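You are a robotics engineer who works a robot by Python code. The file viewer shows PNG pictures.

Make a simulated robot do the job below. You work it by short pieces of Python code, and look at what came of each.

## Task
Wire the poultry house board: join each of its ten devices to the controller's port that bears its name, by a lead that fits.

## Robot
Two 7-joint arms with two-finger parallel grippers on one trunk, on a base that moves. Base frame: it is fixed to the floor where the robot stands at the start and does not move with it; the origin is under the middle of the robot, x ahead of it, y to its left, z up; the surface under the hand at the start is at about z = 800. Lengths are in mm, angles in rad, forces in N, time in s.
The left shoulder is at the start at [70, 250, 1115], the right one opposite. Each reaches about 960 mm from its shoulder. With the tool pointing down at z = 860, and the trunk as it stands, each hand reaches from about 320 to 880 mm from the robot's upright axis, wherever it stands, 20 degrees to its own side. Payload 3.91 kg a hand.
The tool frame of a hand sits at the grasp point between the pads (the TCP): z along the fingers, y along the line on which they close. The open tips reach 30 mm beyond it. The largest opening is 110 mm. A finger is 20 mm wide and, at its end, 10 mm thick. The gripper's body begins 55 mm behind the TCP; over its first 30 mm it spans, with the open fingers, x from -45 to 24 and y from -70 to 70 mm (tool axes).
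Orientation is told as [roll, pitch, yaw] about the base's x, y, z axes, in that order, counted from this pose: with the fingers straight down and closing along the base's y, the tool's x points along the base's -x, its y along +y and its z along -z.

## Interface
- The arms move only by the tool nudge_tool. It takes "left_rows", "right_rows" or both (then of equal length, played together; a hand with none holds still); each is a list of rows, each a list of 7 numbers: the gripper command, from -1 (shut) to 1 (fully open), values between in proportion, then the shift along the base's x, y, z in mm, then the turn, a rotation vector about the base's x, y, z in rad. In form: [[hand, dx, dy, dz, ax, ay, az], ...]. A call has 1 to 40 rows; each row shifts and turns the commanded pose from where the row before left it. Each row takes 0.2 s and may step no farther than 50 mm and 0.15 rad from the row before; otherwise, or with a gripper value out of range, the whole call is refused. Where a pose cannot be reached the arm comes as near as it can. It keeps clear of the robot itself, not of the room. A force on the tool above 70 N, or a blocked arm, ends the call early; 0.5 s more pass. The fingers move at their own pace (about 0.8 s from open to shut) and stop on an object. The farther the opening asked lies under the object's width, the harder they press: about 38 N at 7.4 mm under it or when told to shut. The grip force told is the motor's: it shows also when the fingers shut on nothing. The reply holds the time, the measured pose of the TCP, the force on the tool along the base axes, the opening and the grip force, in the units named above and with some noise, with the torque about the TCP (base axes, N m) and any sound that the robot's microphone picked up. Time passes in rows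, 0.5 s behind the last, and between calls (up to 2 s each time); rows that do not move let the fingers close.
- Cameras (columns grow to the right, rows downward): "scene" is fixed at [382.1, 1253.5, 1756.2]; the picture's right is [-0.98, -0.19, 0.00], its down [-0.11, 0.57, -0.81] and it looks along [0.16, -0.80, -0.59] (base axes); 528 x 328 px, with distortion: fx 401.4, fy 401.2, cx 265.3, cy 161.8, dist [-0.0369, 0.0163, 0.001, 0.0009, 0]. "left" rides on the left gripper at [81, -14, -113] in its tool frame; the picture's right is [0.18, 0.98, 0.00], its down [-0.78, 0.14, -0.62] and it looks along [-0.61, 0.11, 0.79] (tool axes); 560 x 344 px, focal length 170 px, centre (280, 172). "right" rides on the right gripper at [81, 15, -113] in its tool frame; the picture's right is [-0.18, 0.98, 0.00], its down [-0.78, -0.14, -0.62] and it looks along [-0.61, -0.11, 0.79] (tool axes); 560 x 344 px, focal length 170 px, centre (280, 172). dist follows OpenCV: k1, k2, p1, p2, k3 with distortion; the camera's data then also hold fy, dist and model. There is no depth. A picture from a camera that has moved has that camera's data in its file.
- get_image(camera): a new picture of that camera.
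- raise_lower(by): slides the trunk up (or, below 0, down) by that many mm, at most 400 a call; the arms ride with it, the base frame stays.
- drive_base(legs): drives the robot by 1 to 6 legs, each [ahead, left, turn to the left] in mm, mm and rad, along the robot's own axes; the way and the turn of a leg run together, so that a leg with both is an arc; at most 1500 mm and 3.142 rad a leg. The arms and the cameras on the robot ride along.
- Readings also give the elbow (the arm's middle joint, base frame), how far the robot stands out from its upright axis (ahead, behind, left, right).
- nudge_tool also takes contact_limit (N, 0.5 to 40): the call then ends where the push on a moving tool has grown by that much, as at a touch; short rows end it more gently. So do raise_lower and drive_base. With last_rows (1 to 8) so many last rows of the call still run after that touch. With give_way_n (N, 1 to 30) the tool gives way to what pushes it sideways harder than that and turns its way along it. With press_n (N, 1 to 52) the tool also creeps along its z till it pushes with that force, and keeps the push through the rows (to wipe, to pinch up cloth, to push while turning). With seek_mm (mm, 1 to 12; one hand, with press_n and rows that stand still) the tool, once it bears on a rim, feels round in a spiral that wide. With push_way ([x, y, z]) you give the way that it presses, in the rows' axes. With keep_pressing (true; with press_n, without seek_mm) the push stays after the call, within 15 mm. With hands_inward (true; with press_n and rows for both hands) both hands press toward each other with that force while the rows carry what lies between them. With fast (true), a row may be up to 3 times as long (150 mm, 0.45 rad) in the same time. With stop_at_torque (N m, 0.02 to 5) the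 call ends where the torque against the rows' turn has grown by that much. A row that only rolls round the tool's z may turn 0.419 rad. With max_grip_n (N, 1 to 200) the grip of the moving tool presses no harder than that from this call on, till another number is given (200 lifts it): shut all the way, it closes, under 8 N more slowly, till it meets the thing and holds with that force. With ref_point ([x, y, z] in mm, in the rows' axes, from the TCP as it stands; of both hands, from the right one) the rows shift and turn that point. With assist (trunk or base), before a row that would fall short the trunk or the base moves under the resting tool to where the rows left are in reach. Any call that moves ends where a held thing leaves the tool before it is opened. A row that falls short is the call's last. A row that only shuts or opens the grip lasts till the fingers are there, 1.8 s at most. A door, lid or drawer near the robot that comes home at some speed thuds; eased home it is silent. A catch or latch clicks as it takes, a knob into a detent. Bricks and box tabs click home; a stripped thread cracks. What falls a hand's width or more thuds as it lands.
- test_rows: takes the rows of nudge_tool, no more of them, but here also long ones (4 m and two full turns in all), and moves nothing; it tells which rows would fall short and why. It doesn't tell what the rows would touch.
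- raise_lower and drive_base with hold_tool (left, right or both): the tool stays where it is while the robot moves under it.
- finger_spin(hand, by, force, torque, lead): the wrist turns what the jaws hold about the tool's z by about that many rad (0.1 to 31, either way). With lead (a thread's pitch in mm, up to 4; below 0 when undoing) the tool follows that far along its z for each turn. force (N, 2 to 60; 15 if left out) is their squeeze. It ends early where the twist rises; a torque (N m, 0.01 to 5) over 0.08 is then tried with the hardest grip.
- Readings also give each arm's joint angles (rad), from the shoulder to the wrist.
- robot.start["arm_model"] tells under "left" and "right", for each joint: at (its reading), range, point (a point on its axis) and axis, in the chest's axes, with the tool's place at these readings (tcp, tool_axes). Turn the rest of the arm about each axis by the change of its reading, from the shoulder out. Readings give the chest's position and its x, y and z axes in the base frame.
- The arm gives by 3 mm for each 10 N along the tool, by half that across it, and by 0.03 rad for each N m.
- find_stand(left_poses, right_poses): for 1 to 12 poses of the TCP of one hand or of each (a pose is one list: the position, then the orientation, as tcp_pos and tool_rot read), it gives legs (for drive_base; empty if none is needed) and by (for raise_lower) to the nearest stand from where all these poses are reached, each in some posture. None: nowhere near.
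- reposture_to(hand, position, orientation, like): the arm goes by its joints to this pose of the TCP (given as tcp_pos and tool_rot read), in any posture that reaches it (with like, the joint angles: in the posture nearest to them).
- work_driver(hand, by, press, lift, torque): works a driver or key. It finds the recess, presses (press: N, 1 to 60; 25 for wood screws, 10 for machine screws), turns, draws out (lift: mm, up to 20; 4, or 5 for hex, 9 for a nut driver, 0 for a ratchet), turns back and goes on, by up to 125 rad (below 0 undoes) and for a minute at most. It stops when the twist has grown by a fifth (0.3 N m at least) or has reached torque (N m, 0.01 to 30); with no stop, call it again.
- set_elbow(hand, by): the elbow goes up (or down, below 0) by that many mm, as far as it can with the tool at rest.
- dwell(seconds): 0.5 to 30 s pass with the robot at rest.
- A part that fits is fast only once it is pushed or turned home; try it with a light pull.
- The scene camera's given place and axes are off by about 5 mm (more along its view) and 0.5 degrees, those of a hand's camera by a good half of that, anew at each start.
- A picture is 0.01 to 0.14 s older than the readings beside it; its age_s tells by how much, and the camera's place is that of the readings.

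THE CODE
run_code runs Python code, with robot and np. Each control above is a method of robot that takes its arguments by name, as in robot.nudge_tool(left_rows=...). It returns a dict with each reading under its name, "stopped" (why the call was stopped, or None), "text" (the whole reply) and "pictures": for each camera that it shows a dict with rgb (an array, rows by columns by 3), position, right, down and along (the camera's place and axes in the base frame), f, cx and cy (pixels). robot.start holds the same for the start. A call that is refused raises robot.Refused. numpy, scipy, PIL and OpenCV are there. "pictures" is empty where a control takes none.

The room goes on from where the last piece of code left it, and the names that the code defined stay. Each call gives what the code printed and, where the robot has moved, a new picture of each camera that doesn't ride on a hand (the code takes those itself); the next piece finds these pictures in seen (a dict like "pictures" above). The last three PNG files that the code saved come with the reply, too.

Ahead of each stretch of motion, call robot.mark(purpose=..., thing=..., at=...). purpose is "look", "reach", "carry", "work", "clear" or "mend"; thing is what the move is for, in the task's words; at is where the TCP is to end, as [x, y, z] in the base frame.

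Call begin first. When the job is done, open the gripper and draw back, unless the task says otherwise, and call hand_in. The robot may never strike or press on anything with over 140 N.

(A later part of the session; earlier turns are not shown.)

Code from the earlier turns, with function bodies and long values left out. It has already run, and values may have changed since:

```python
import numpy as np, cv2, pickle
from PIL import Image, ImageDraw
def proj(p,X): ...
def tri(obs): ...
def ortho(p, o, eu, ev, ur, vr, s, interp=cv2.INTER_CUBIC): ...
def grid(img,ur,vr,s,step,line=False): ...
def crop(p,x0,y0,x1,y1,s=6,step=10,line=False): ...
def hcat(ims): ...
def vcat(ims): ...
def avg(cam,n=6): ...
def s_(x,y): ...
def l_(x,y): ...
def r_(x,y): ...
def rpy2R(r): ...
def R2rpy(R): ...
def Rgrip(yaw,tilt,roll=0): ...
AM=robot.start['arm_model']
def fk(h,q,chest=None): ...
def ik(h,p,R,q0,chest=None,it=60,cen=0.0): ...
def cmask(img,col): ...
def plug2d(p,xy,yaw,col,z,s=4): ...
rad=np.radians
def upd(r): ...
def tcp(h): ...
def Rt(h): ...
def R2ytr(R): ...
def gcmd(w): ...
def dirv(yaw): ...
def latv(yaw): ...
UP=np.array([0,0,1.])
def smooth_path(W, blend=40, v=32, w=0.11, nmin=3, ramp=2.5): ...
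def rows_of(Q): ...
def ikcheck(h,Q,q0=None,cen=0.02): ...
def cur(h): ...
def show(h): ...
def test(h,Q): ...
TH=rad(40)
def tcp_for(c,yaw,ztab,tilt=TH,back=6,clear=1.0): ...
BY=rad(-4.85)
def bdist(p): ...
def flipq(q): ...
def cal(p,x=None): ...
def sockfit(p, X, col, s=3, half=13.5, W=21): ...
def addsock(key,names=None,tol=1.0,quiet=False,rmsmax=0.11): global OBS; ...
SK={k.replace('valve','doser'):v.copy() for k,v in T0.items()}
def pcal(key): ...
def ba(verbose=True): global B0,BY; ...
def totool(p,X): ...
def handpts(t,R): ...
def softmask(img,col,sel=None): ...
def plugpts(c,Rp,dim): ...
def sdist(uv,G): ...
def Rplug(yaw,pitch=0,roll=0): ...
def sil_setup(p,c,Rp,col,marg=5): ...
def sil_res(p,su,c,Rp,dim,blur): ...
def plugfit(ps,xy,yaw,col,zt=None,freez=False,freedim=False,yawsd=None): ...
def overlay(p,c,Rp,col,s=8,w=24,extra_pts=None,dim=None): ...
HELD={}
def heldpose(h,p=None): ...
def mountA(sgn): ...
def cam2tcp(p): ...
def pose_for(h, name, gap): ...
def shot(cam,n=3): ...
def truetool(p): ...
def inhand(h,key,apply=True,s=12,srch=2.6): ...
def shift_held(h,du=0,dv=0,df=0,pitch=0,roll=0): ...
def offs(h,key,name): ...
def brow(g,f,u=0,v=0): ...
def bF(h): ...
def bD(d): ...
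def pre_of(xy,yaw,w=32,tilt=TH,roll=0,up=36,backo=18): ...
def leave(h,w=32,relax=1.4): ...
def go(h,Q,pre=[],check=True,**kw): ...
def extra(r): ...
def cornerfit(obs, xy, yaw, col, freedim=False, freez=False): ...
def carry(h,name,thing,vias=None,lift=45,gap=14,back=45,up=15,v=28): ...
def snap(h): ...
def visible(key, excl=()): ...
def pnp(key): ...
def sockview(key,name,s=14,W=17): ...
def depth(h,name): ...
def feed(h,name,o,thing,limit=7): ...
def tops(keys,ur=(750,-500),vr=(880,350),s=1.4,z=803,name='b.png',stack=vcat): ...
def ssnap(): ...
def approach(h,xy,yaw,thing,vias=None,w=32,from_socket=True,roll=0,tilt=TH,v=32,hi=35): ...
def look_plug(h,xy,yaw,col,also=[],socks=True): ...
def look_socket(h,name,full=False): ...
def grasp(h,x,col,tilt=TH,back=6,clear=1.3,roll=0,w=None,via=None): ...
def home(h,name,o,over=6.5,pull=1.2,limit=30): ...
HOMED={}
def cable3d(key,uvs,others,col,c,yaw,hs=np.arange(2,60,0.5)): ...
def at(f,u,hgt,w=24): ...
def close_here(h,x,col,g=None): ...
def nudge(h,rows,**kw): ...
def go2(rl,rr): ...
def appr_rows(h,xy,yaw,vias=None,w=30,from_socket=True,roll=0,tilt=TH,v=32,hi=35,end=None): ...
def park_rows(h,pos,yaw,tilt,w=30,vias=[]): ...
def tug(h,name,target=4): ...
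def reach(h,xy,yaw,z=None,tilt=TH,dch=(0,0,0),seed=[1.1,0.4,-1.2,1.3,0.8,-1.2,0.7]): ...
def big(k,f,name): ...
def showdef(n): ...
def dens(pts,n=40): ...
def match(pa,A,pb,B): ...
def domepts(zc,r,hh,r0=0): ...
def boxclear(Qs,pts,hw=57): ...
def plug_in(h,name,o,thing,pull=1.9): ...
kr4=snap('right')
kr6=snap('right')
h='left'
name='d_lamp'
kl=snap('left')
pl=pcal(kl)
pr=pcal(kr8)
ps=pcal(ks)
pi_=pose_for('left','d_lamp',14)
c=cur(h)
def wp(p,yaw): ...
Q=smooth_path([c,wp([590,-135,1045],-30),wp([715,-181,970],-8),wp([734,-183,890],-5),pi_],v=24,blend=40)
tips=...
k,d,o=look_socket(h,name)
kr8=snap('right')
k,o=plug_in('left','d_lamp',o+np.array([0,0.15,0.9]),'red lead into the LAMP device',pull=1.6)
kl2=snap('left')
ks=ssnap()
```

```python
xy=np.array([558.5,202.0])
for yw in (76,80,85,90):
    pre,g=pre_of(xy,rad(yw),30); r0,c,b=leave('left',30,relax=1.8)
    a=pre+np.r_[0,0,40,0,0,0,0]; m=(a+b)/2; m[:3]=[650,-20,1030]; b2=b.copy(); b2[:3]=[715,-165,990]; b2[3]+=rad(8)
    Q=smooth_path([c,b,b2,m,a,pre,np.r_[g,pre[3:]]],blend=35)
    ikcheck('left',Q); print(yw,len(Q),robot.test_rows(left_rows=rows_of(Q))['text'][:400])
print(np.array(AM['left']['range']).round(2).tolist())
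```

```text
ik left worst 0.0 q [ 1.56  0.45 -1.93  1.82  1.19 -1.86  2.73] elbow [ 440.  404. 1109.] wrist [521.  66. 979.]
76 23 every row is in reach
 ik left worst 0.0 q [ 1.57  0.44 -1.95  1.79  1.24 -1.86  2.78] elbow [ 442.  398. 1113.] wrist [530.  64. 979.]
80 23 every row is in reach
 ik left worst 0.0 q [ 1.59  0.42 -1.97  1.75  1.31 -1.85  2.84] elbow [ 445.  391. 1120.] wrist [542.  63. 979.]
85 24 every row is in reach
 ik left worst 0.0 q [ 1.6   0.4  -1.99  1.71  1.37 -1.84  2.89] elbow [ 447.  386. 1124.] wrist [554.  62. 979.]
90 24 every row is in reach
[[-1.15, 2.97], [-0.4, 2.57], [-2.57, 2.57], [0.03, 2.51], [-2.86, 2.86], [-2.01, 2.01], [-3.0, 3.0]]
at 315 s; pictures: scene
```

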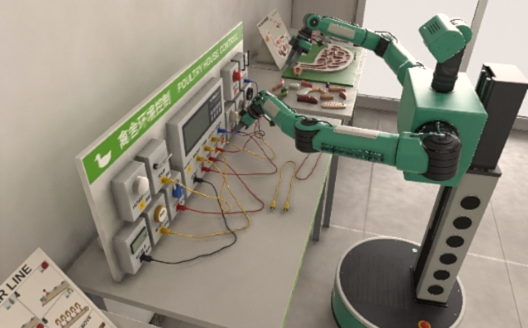

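```python
pre,g=pre_of(xy,rad(85),30); r0,c,b=leave('left',30,relax=1.8)
a=pre+np.r_[0,-15,35,-rad(8),0,0,0]; m=(a+b)/2; m[:3]=[650,-20,1030]; b2=b.copy(); b2[:3]=[722,-168,985]; b2[3]+=rad(6)
Q=smooth_path([c,b,b2,m,a,pre],blend=35); print(boxclear(Q,domepts(922,28,33,12)))
robot.mark(purpose='reach',thing='first plug of the yellow HUMIDITY lead',at=g.tolist())
go('left',Q,r0)
k,x=look_plug('left',xy,rad(90),'y')
kr9=snap('right'); crop(pcal(kr9),250,30,560,220,5,20).save('b.png')
```

```text
9.115045103155332
 ik left worst 0.0 q [ 1.6   0.4  -1.88  1.76  1.34 -1.94  2.84] elbow [ 447.  386. 1124.] wrist [ 541.   45. 1015.]
 left t=319.8 tcp [551.  168.5 869.7] ytr [84.74 39.71  0.  ] F [0.4, -0.1, -0.3] T [-0.02, 0.02, -0.02] w 29.6 gf 0.0 stop None
   q [1.758, 0.347, -2.072, 1.775, 1.47, -1.775, 2.868] elbow [446.3, 371.2, 1179.9] chest [3.5, -0.7, 1119.3]
  no sockets seen
   l74 plug [560.14 204.23] yaw 91.2 rms 0.08
at 320 s; pictures: scene, a.png, b.png
```

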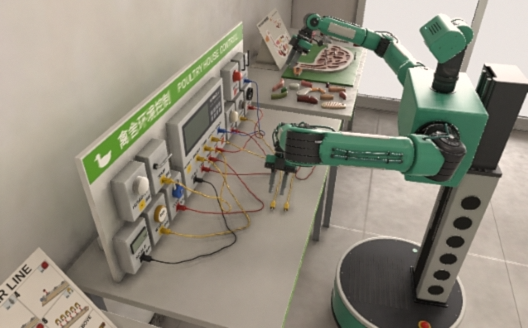

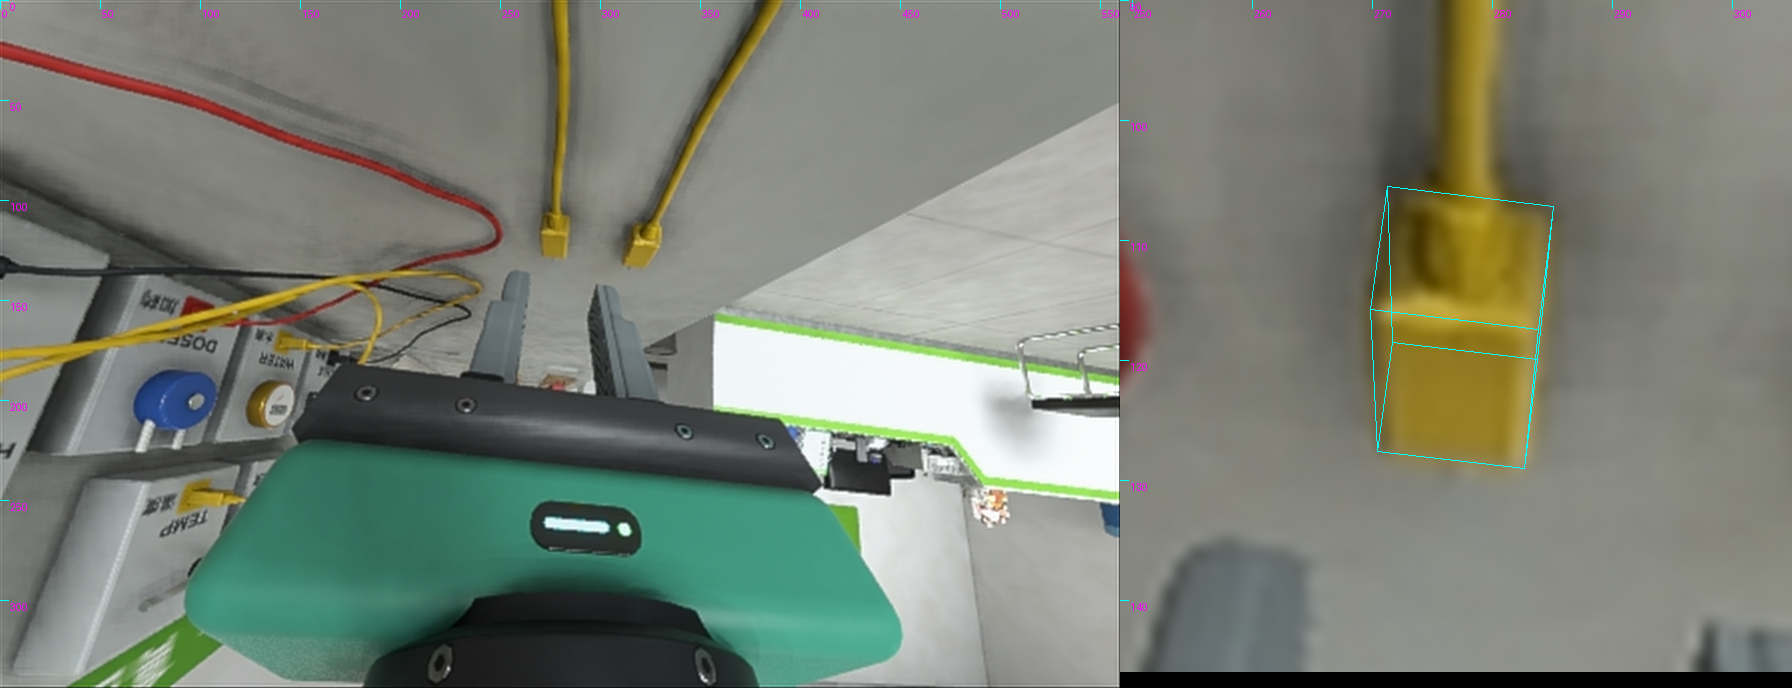

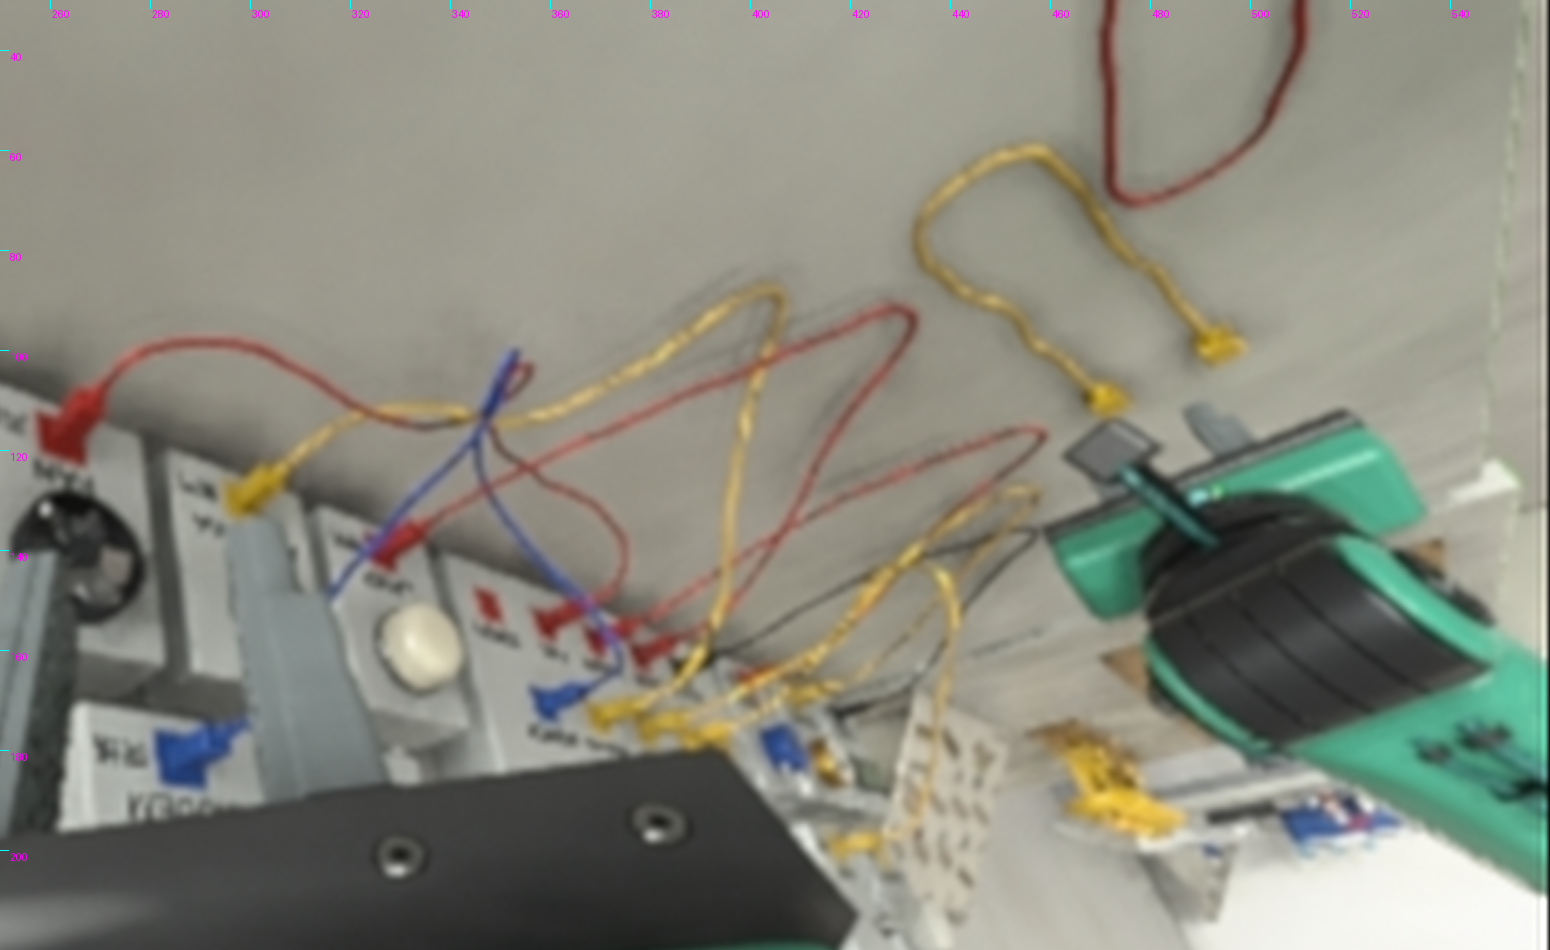

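```python
xg=x.copy(); xg[:2]=[559.8,203.6]; xg[2]=rad(84)
k,d=grasp('left',xg,'y',back=6.5,clear=1.6); print(d)
```

```text
left t=322.2 tcp [558.6 187.4 829.7] ytr [84.17 40.16  0.  ] F [0.9, -0.2, 0.1] T [-0.03, -0.02, -0.01] w 13.9 gf 38.2 stop None
   q [1.696, 0.363, -2.112, 1.744, 1.393, -1.73, 2.848] elbow [446.8, 376.1, 1160.4] chest [3.6, -0.8, 1119.3]
  aimed [557.91 185.58 829.81]
   l75 plug in tool [ 2.74  0.   30.33] lat 0.2
  in hand: front-top 1.73 rear-top 2.08 rear-bottom 1.20
[np.float64(1.7310219299172296), np.float64(2.084602730621014), np.float64(1.1975004791176698)]
at 322 s; pictures: scene, a.png
```

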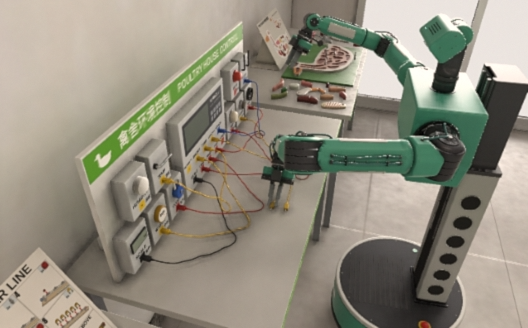

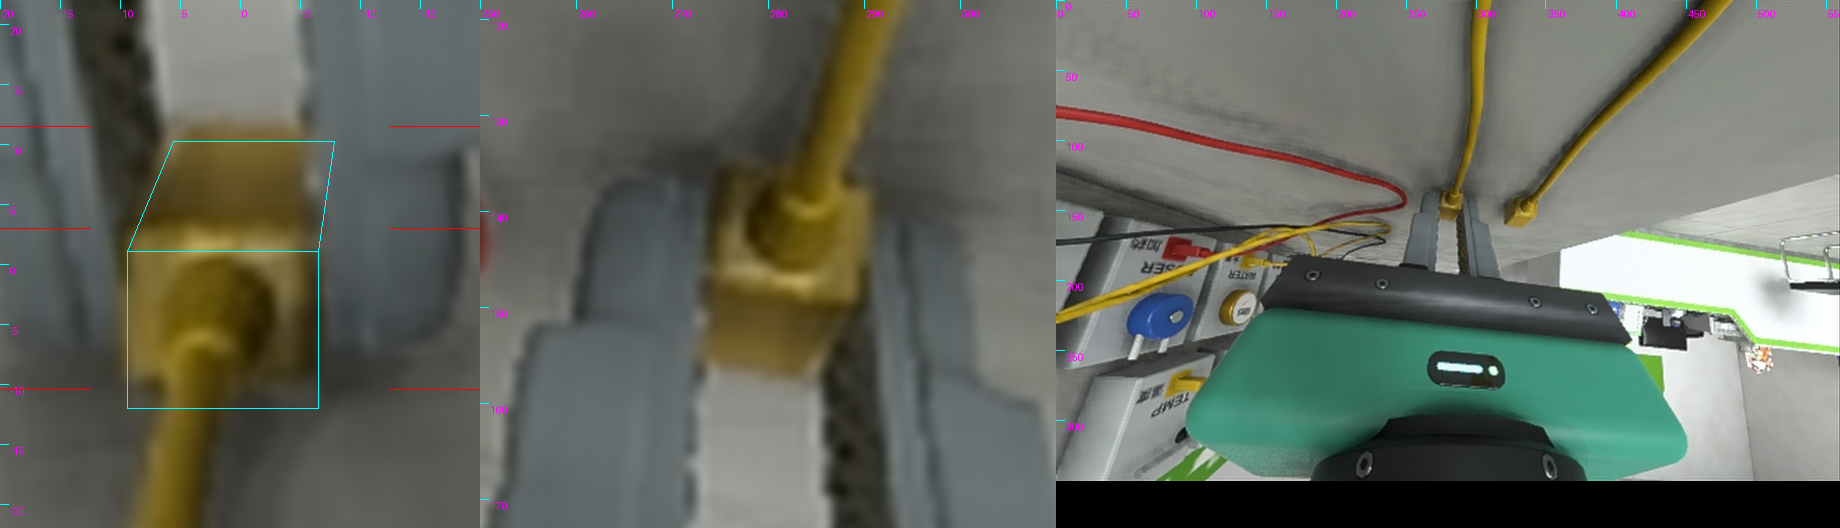

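```python
h='left'; shift_held(h,dv=1.1,df=1.0)
carry(h,'c_hum','yellow lead to the controller\'s HUMIDITY port',vias=[(0.5,(640,205,965))],lift=60,back=45,up=12)
k,d,o=look_socket(h,'c_hum'); print(d,o)
ks=ssnap(); kr9=snap('right'); crop(pcal(kr9),250,30,560,220,5,20).save('b.png')
```

```text
ik left worst 0.0 q [ 1.73  0.66 -1.85  1.47  1.17 -0.91  0.92] elbow [ 393.  479. 1167.] wrist [ 668.  237. 1108.]
 left t=326.4 tcp [796.3 226.7 957.3] ytr [-4.95 39.88  0.04] F [-0.7, 0.7, -0.8] T [0.04, -0.01, 0.01] w 13.9 gf 38.0 stop None
   q [1.874, 0.609, -2.093, 1.47, 1.265, -0.775, 0.991] elbow [395.7, 463.8, 1211.6] chest [4.4, -0.5, 1119.3]
  pose fix [ 0.27  0.24 -0.47] [ 0.05 -0.09 -0.02] res px [0.02]
  in hand: front-top 0.31 rear-top -0.41 rear-bottom 0.15
  to go: ahead 13.49 left 1.38 up 1.85 | plug yaw off 0.00 pitch -0.24 roll 0.08
   l76
[np.float64(0.3140484076640013), np.float64(-0.40543751374689974), np.float64(0.15108041961138813)] [13.49  1.38  1.85]
at 326 s; pictures: scene, a.png, b.png
```

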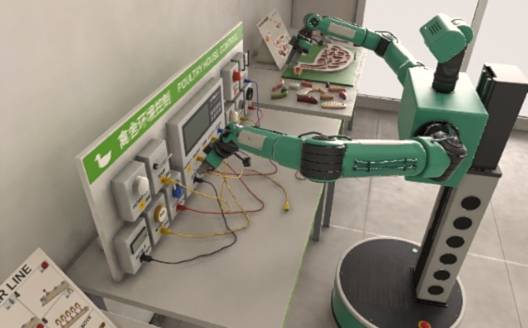

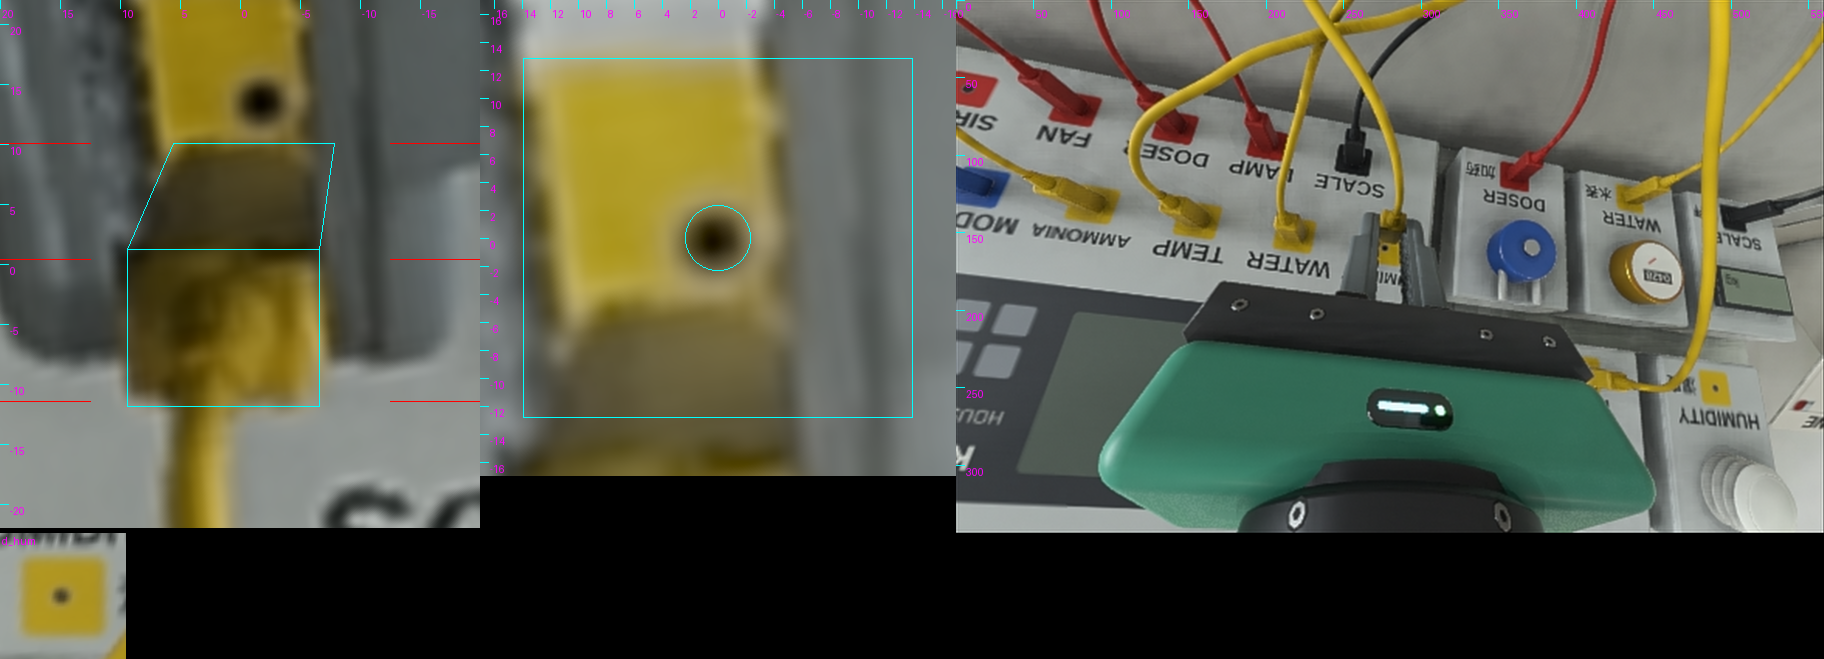

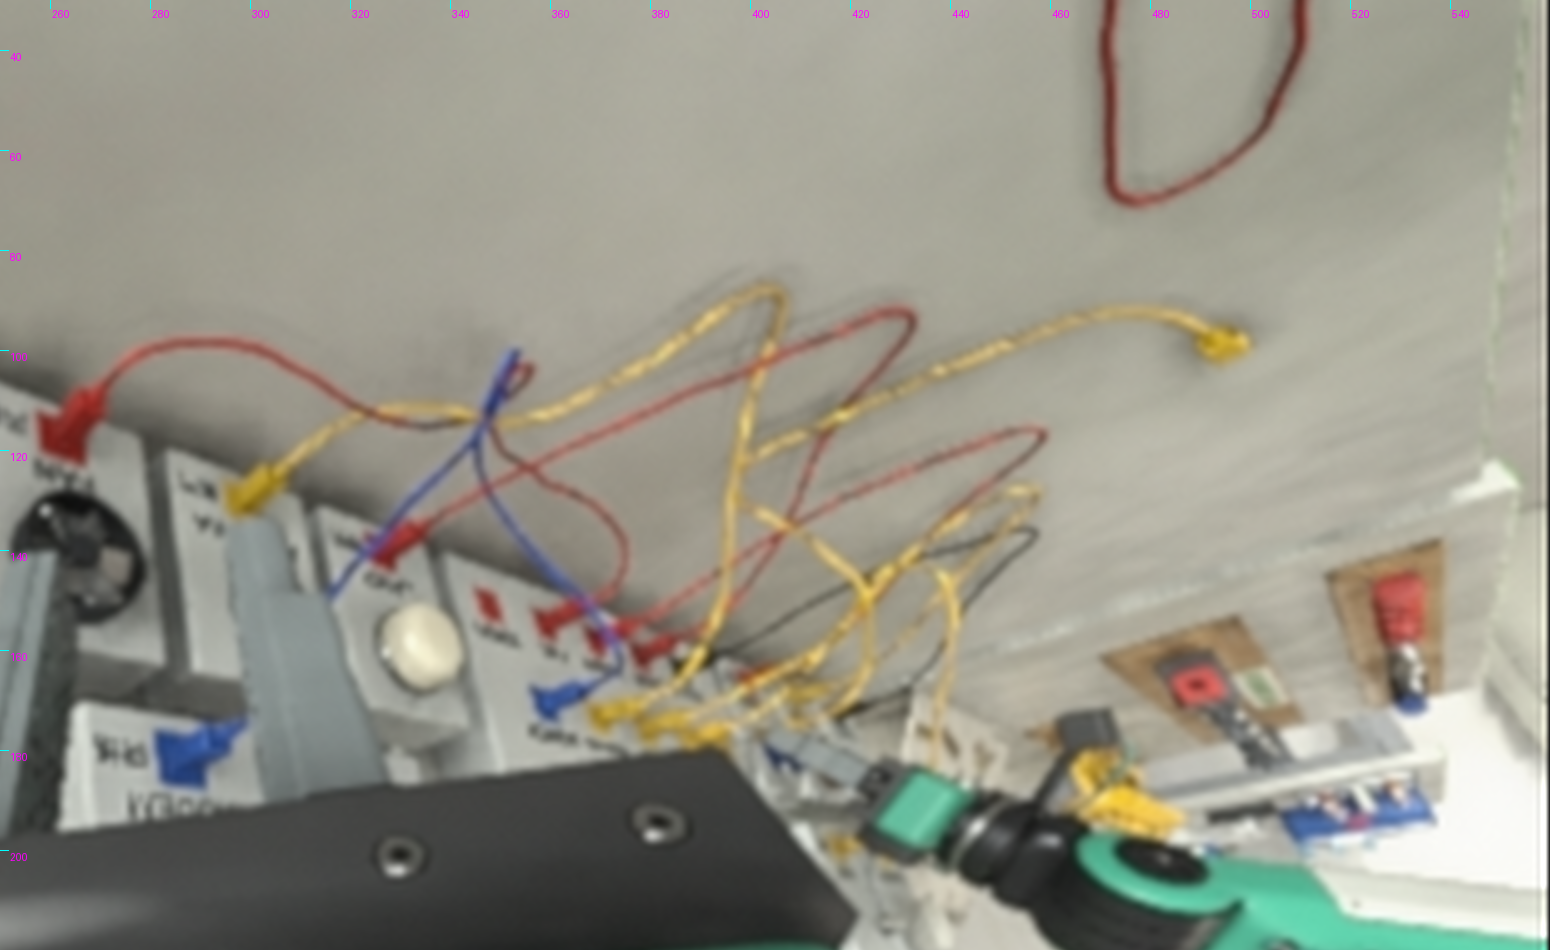

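```python
k,o=plug_in('left','c_hum',o+np.array([0,0.3,-0.2]),'yellow lead into the controller\'s HUMIDITY port',pull=1.5); print(HOMED.get('c_hum'))
if HOMED.get('c_hum',(0,0))[0] and HOMED['c_hum'][1]<1.5: tug('left','c_hum')
ks=ssnap(); kr9=snap('right')
xb,e=plugfit([pcal(ks),pcal(kr9)],(511,201),rad(95),'y'); print(xb[:2],np.degrees(xb[2]),e)
tops([ks,kr9],ur=(400,-200),vr=(800,380),s=1.8,name='c.png')
for yw in (80,85,90,95):
    pre,g=pre_of(xb[:2],rad(yw),30); r0,c,b=leave('left',30)
    a=pre+np.r_[10,-10,40,-rad(8),0,0,0]; m=(a+b)/2; m[:3]=[640,200,1000]
    Q=smooth_path([c,b,m,a,pre,np.r_[g,pre[3:]]],blend=35)
    ikcheck('left',Q); print(yw,len(Q),robot.test_rows(left_rows=rows_of(Q))['text'][:400])
```

```text
>> stopped in row 13 (left hand): the force on the tool changed by as much as was asked; the commanded pose now lies on the row's line, as far along as the tool got
  moved [18.37 -0.02  1.5 ] F [0.8  0.07 0.5 ] w 13.9
   l77 0 sockets  to go: ahead -8.72 left 0.60 up 0.63 | plug yaw off 0.03 pitch -0.25 roll -0.04
   >> heard: snap
  moved [7.41 0.24 0.1 ] F [ 1.62 -0.16 -0.1 ] w 13.9
   l78 0 sockets  to go: ahead -13.50 left 0.67 up -0.55 | plug yaw off 0.05 pitch -0.21 roll 0.12
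(True, np.float64(1.6198990450699293))
[512.28 201.75] 101.44171793966048 0.1016808026335457
 ik left worst 0.0 q [ 1.62  0.43 -2.03  1.92  1.31 -1.83  2.91] elbow [ 442.  398. 1133.] wrist [484.  64. 979.]
80 20 every row is in reach
 ik left worst 0.0 q [ 1.63  0.42 -2.03  1.88  1.37 -1.82  2.97] elbow [ 443.  394. 1136.] wrist [496.  63. 979.]
85 21 every row is in reach
 ik left worst 5.3 q [ 1.63  0.41 -2.03  1.85  1.42 -1.83  3.  ] elbow [ 444.  392. 1135.] wrist [508.  62. 979.]
90 21 every row is in reach
 ik left worst 19.8 q [ 1.62  0.41 -2.01  1.81  1.46 -1.84  3.  ] elbow [ 444.  391. 1131.] wrist [520.  63. 979.]
95 22 every row is in reach
at 332 s; pictures: scene, c.png
```

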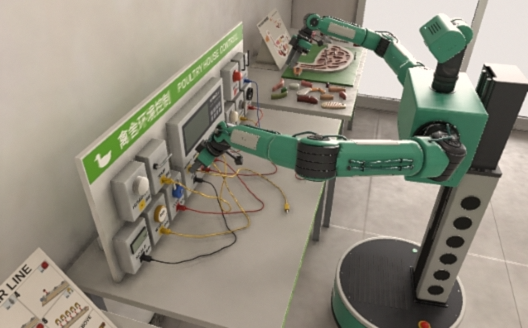

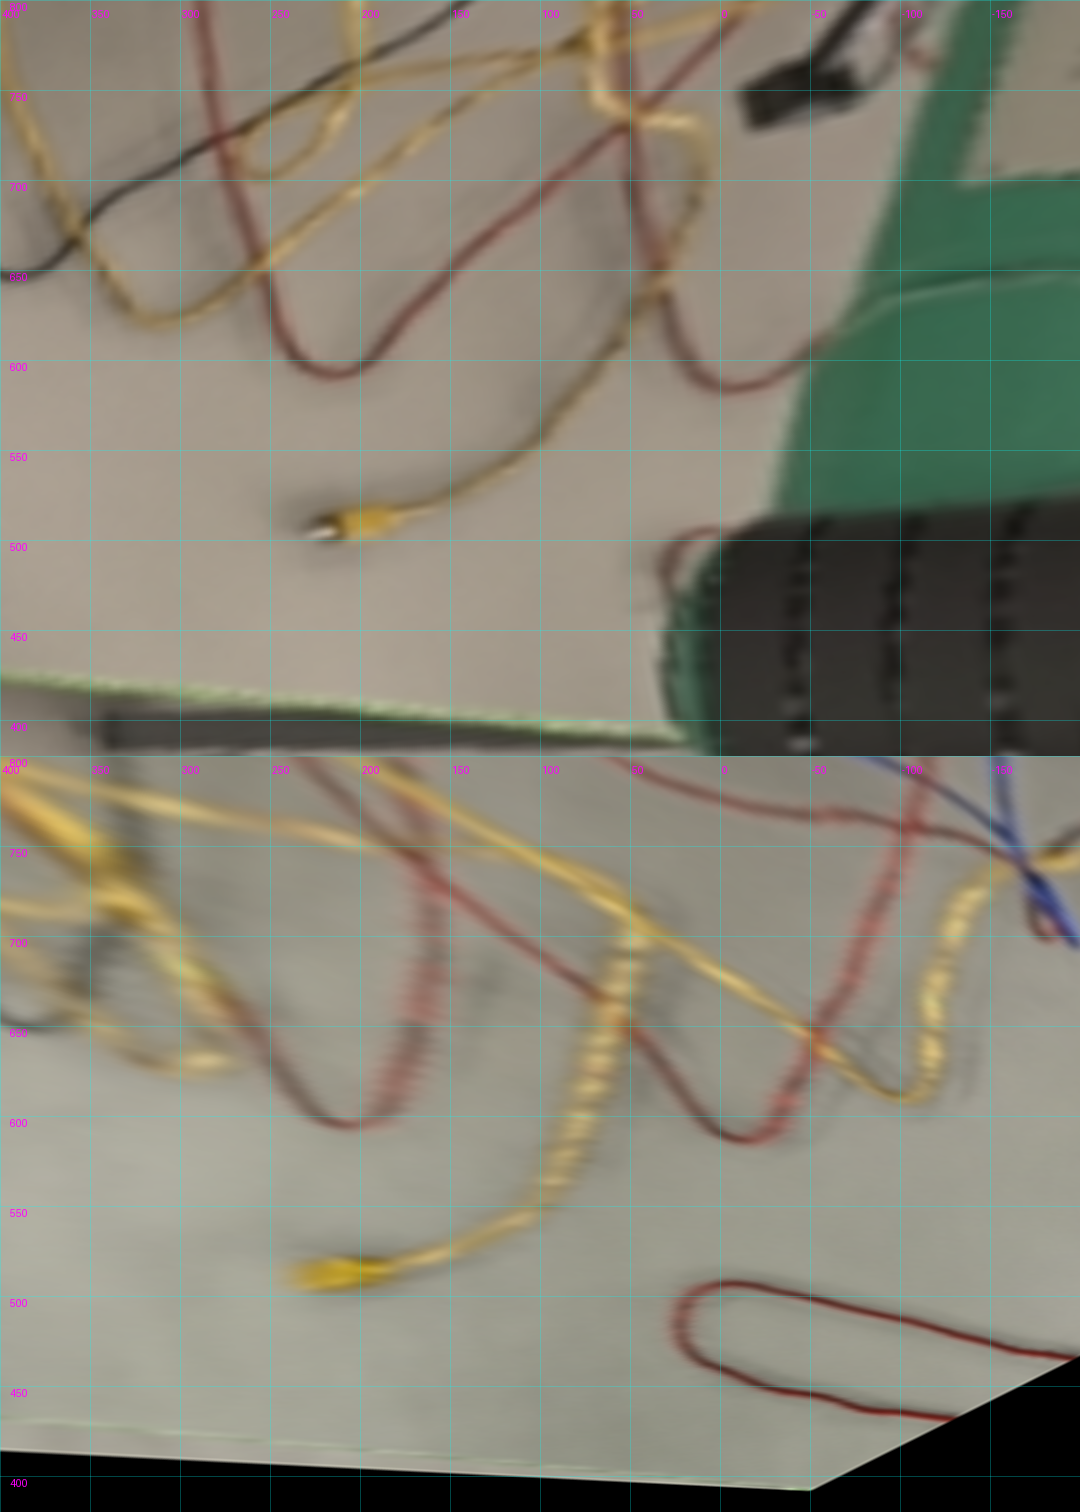

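```python
approach('left',xb[:2],rad(87),'second plug of the yellow HUMIDITY lead',vias=[(0.45,(650,200,1005))],w=32)
k,x=look_plug('left',xb[:2],xb[2],'y')
```

```text
ik left worst 0.0 q [ 1.68  0.39 -1.98  1.88  1.45 -1.88  2.99] elbow [ 446.  383. 1154.] wrist [ 500.   44. 1015.]
 left t=337.0 tcp [508.6 166.6 864.6] ytr [86.7  40.11 -0.26] F [0.4, 0.4, -0.1] T [0.01, 0.01, 0.02] w 31.6 gf 0.0 stop None
   q [1.778, 0.342, -2.1, 1.883, 1.524, -1.77, 3.007] elbow [445.6, 369.4, 1190.4] chest [4.1, -1.1, 1117.3]
  no sockets seen
   l79 plug [509.49 205.16] yaw 100.7 rms 0.09
at 337 s; pictures: scene, a.png
```

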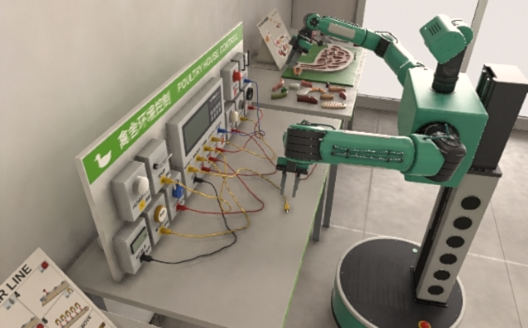

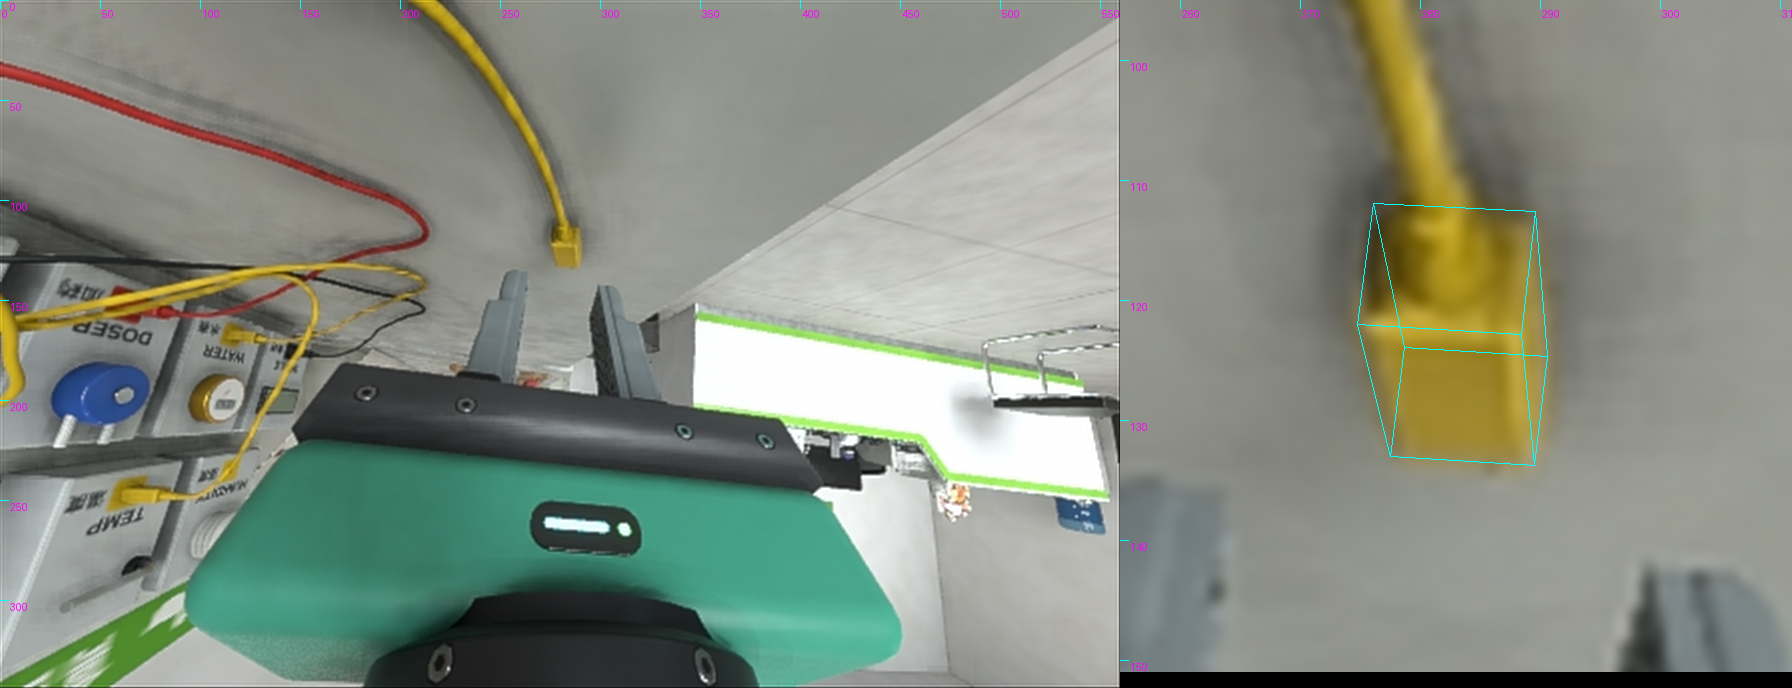

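```python
xg=x.copy(); xg[:2]=[509.7,204.9]; xg[2]=rad(87)
k,d=grasp('left',xg,'y',back=6.5,clear=1.6); print(d)
```

```text
left t=339.3 tcp [509.1 186.3 829.1] ytr [87.21 40.05  0.35] F [-1.1, 0.1, 0.3] T [-0.01, 0.02, 0.01] w 13.9 gf 37.8 stop None
   q [1.724, 0.374, -2.14, 1.873, 1.459, -1.731, 3.002] elbow [448.1, 380.6, 1164.2] chest [4.1, -1.1, 1117.3]
  aimed [508.75 186.8  829.81]
   l80 plug in tool [ 1.58  0.   30.45] lat 0.4
  in hand: front-top 1.26 rear-top 1.55 rear-bottom 0.96
[np.float64(1.2585900023622352), np.float64(1.552793066624479), np.float64(0.9644317120256094)]
at 339 s; pictures: scene, a.png
```

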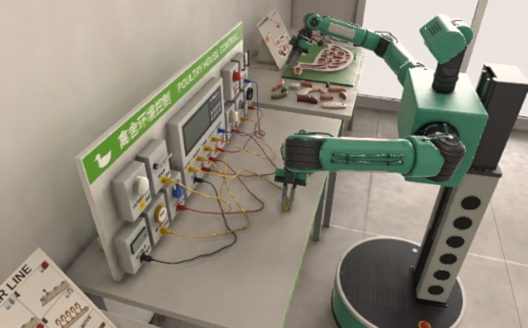

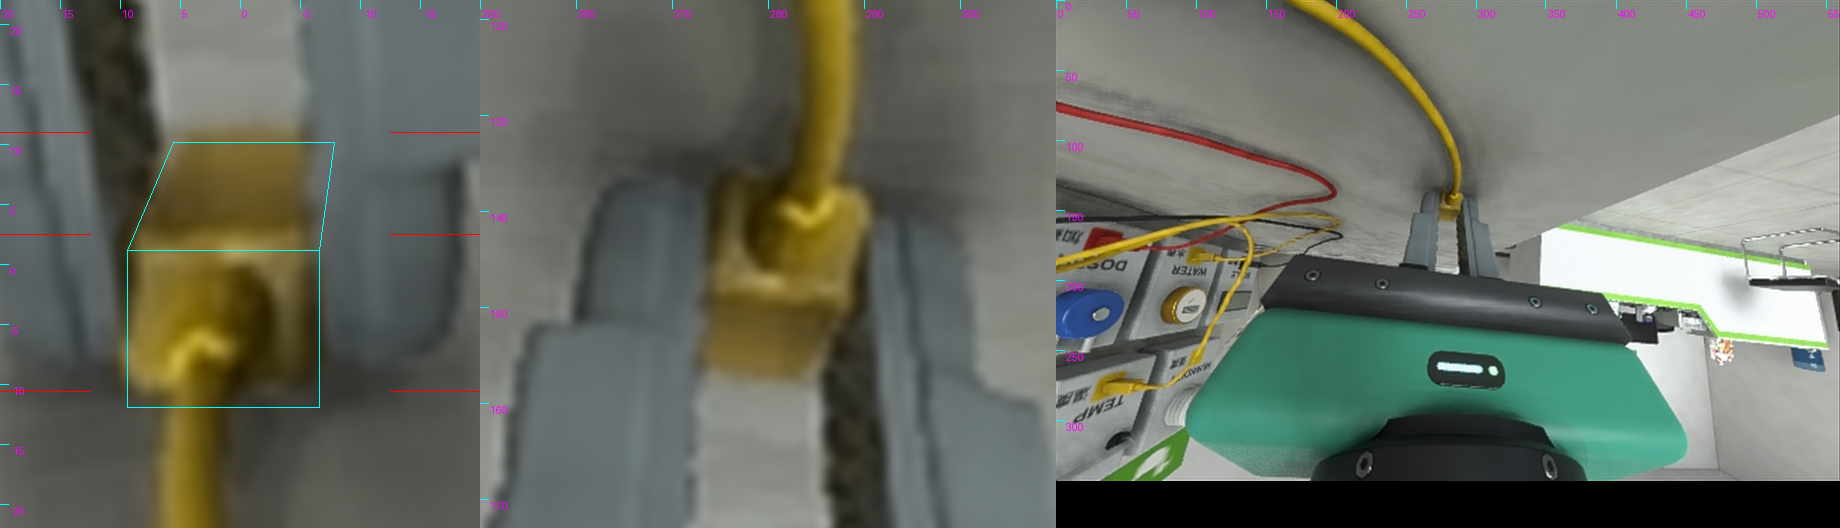

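```python
def cyl(name,zc,r,hs):
    S=SK[name]; return np.array([np.r_[S[:2],zc]+r*(latv(BY)*np.cos(a)+UP*np.sin(a))-dirv(BY)*hh for hh in hs for a in np.linspace(0,2*np.pi,20,endpoint=False)])
def ov(key,D,w):
    p=pcal(key); u=proj(p,D.mean(0)); s=220/w; x0,y0=int(u[0]-w),int(u[1]-w); im=crop(p,x0,y0,x0+2*w,y0+2*w,s,10); dr=ImageDraw.Draw(im)
    for i,q in enumerate((proj(p,D)-[x0,y0])*s): dr.ellipse([q[0]-1.5,q[1]-1.5,q[0]+1.5,q[1]+1.5],fill=(255,0,255) if i<20 else (0,160,255))
    return im
DH=cyl('d_hum',1082,22,(0,30)); DS=cyl('d_siren',1082,22,(0,34))
vcat([hcat([ov(ks,DH,22),ov('l76',DH,45),ov('l52',DH,25),ov('l51',DH,25)]),hcat([ov(ks,DS,14),ov(kr6,DS,50),ov('l51',DS,30),ov('l52',DS,30)])]).save('a.png')
```

```text
at 339 s; pictures: a.png
```

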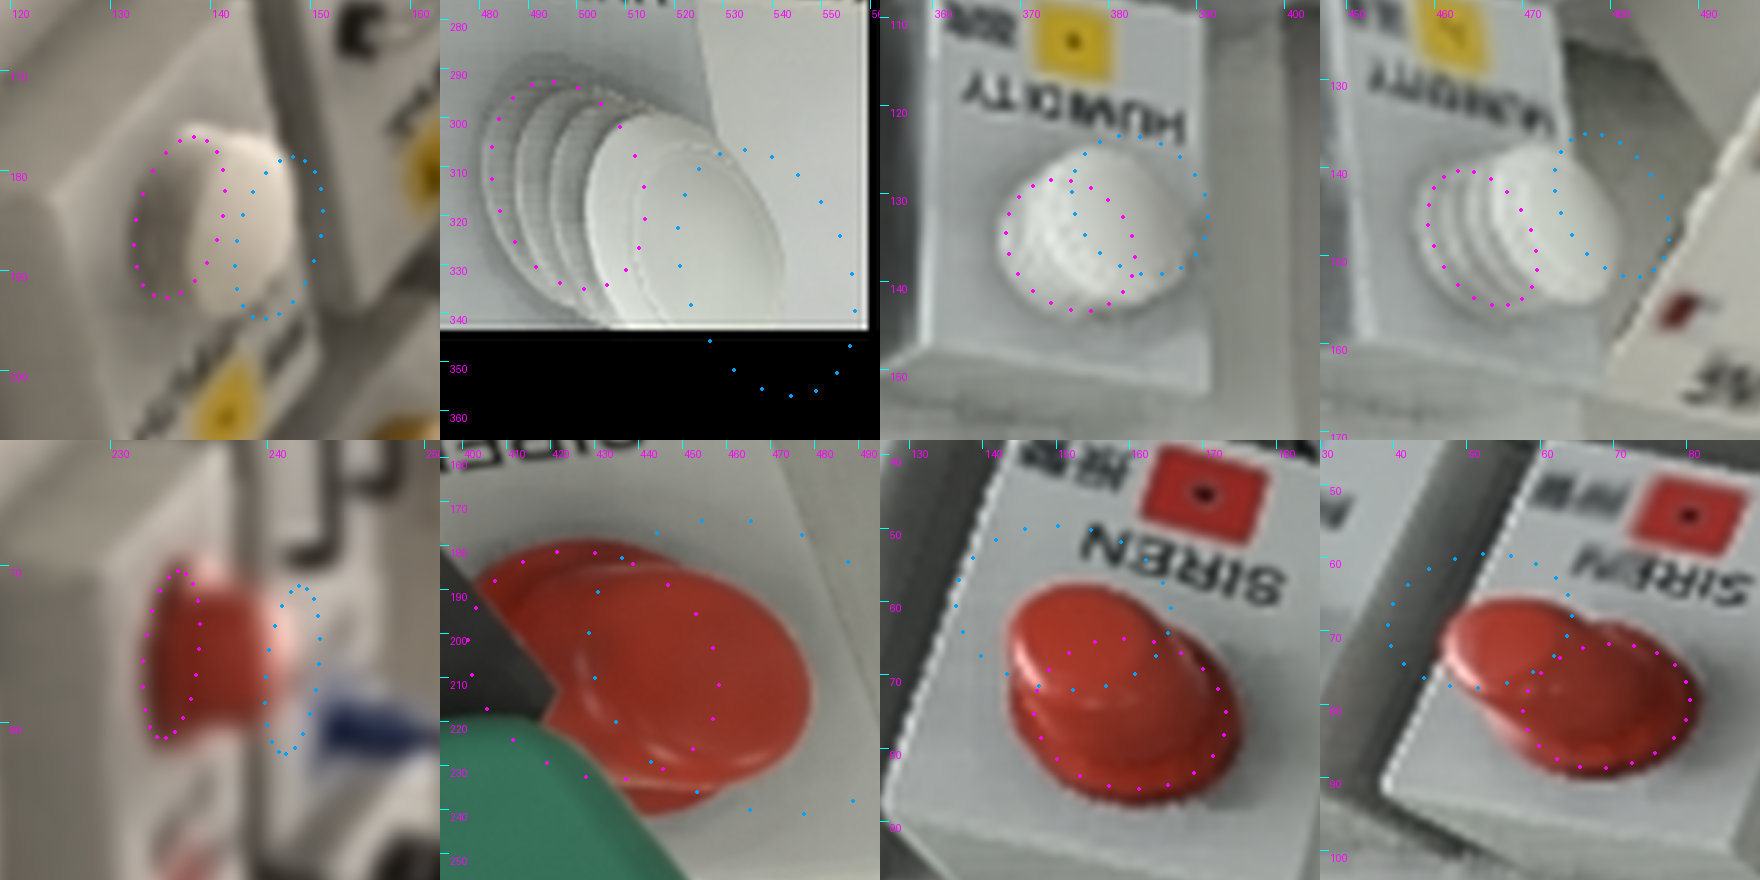

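```python
h='left'; shift_held(h,dv=0.85,df=0.8)
carry(h,'d_hum','yellow lead to the HUMIDITY device',vias=[(0.5,(600,400,1030))],lift=80,back=50,up=10)
k,d,o=look_socket(h,'d_hum'); print(d,o)
ks=ssnap(); big(ks,3,'b.png')
```

```text
ik left worst 0.0 q [ 1.76  0.92 -1.73  1.07  1.63 -0.92  0.07] elbow [ 323.  555. 1164.] wrist [ 692.  523. 1184.]
 left t=344.5 tcp [ 816.8  515.6 1035.7] ytr [-4.88 40.28 -0.22] F [-0.4, -0.5, -0.1] T [0.01, 0.0, 0.01] w 13.9 gf 38.1 stop None
   q [1.89, 0.902, -1.977, 1.072, 1.785, -0.829, 0.051] elbow [321.2, 552.9, 1192.6] chest [4.2, 0.1, 1118.2]
  no sockets seen
  in hand: front-top 1.17 rear-top 0.85 rear-bottom 0.94
  to go: ahead 15.39 left -1.29 up -0.14 | plug yaw off 0.08 pitch 0.13 roll -0.30
   l81
[np.float64(1.1695276824155036), np.float64(0.8465086490285271), np.float64(0.9400893007604657)] [15.39 -1.29 -0.14]
at 345 s; pictures: scene, a.png, b.png
```

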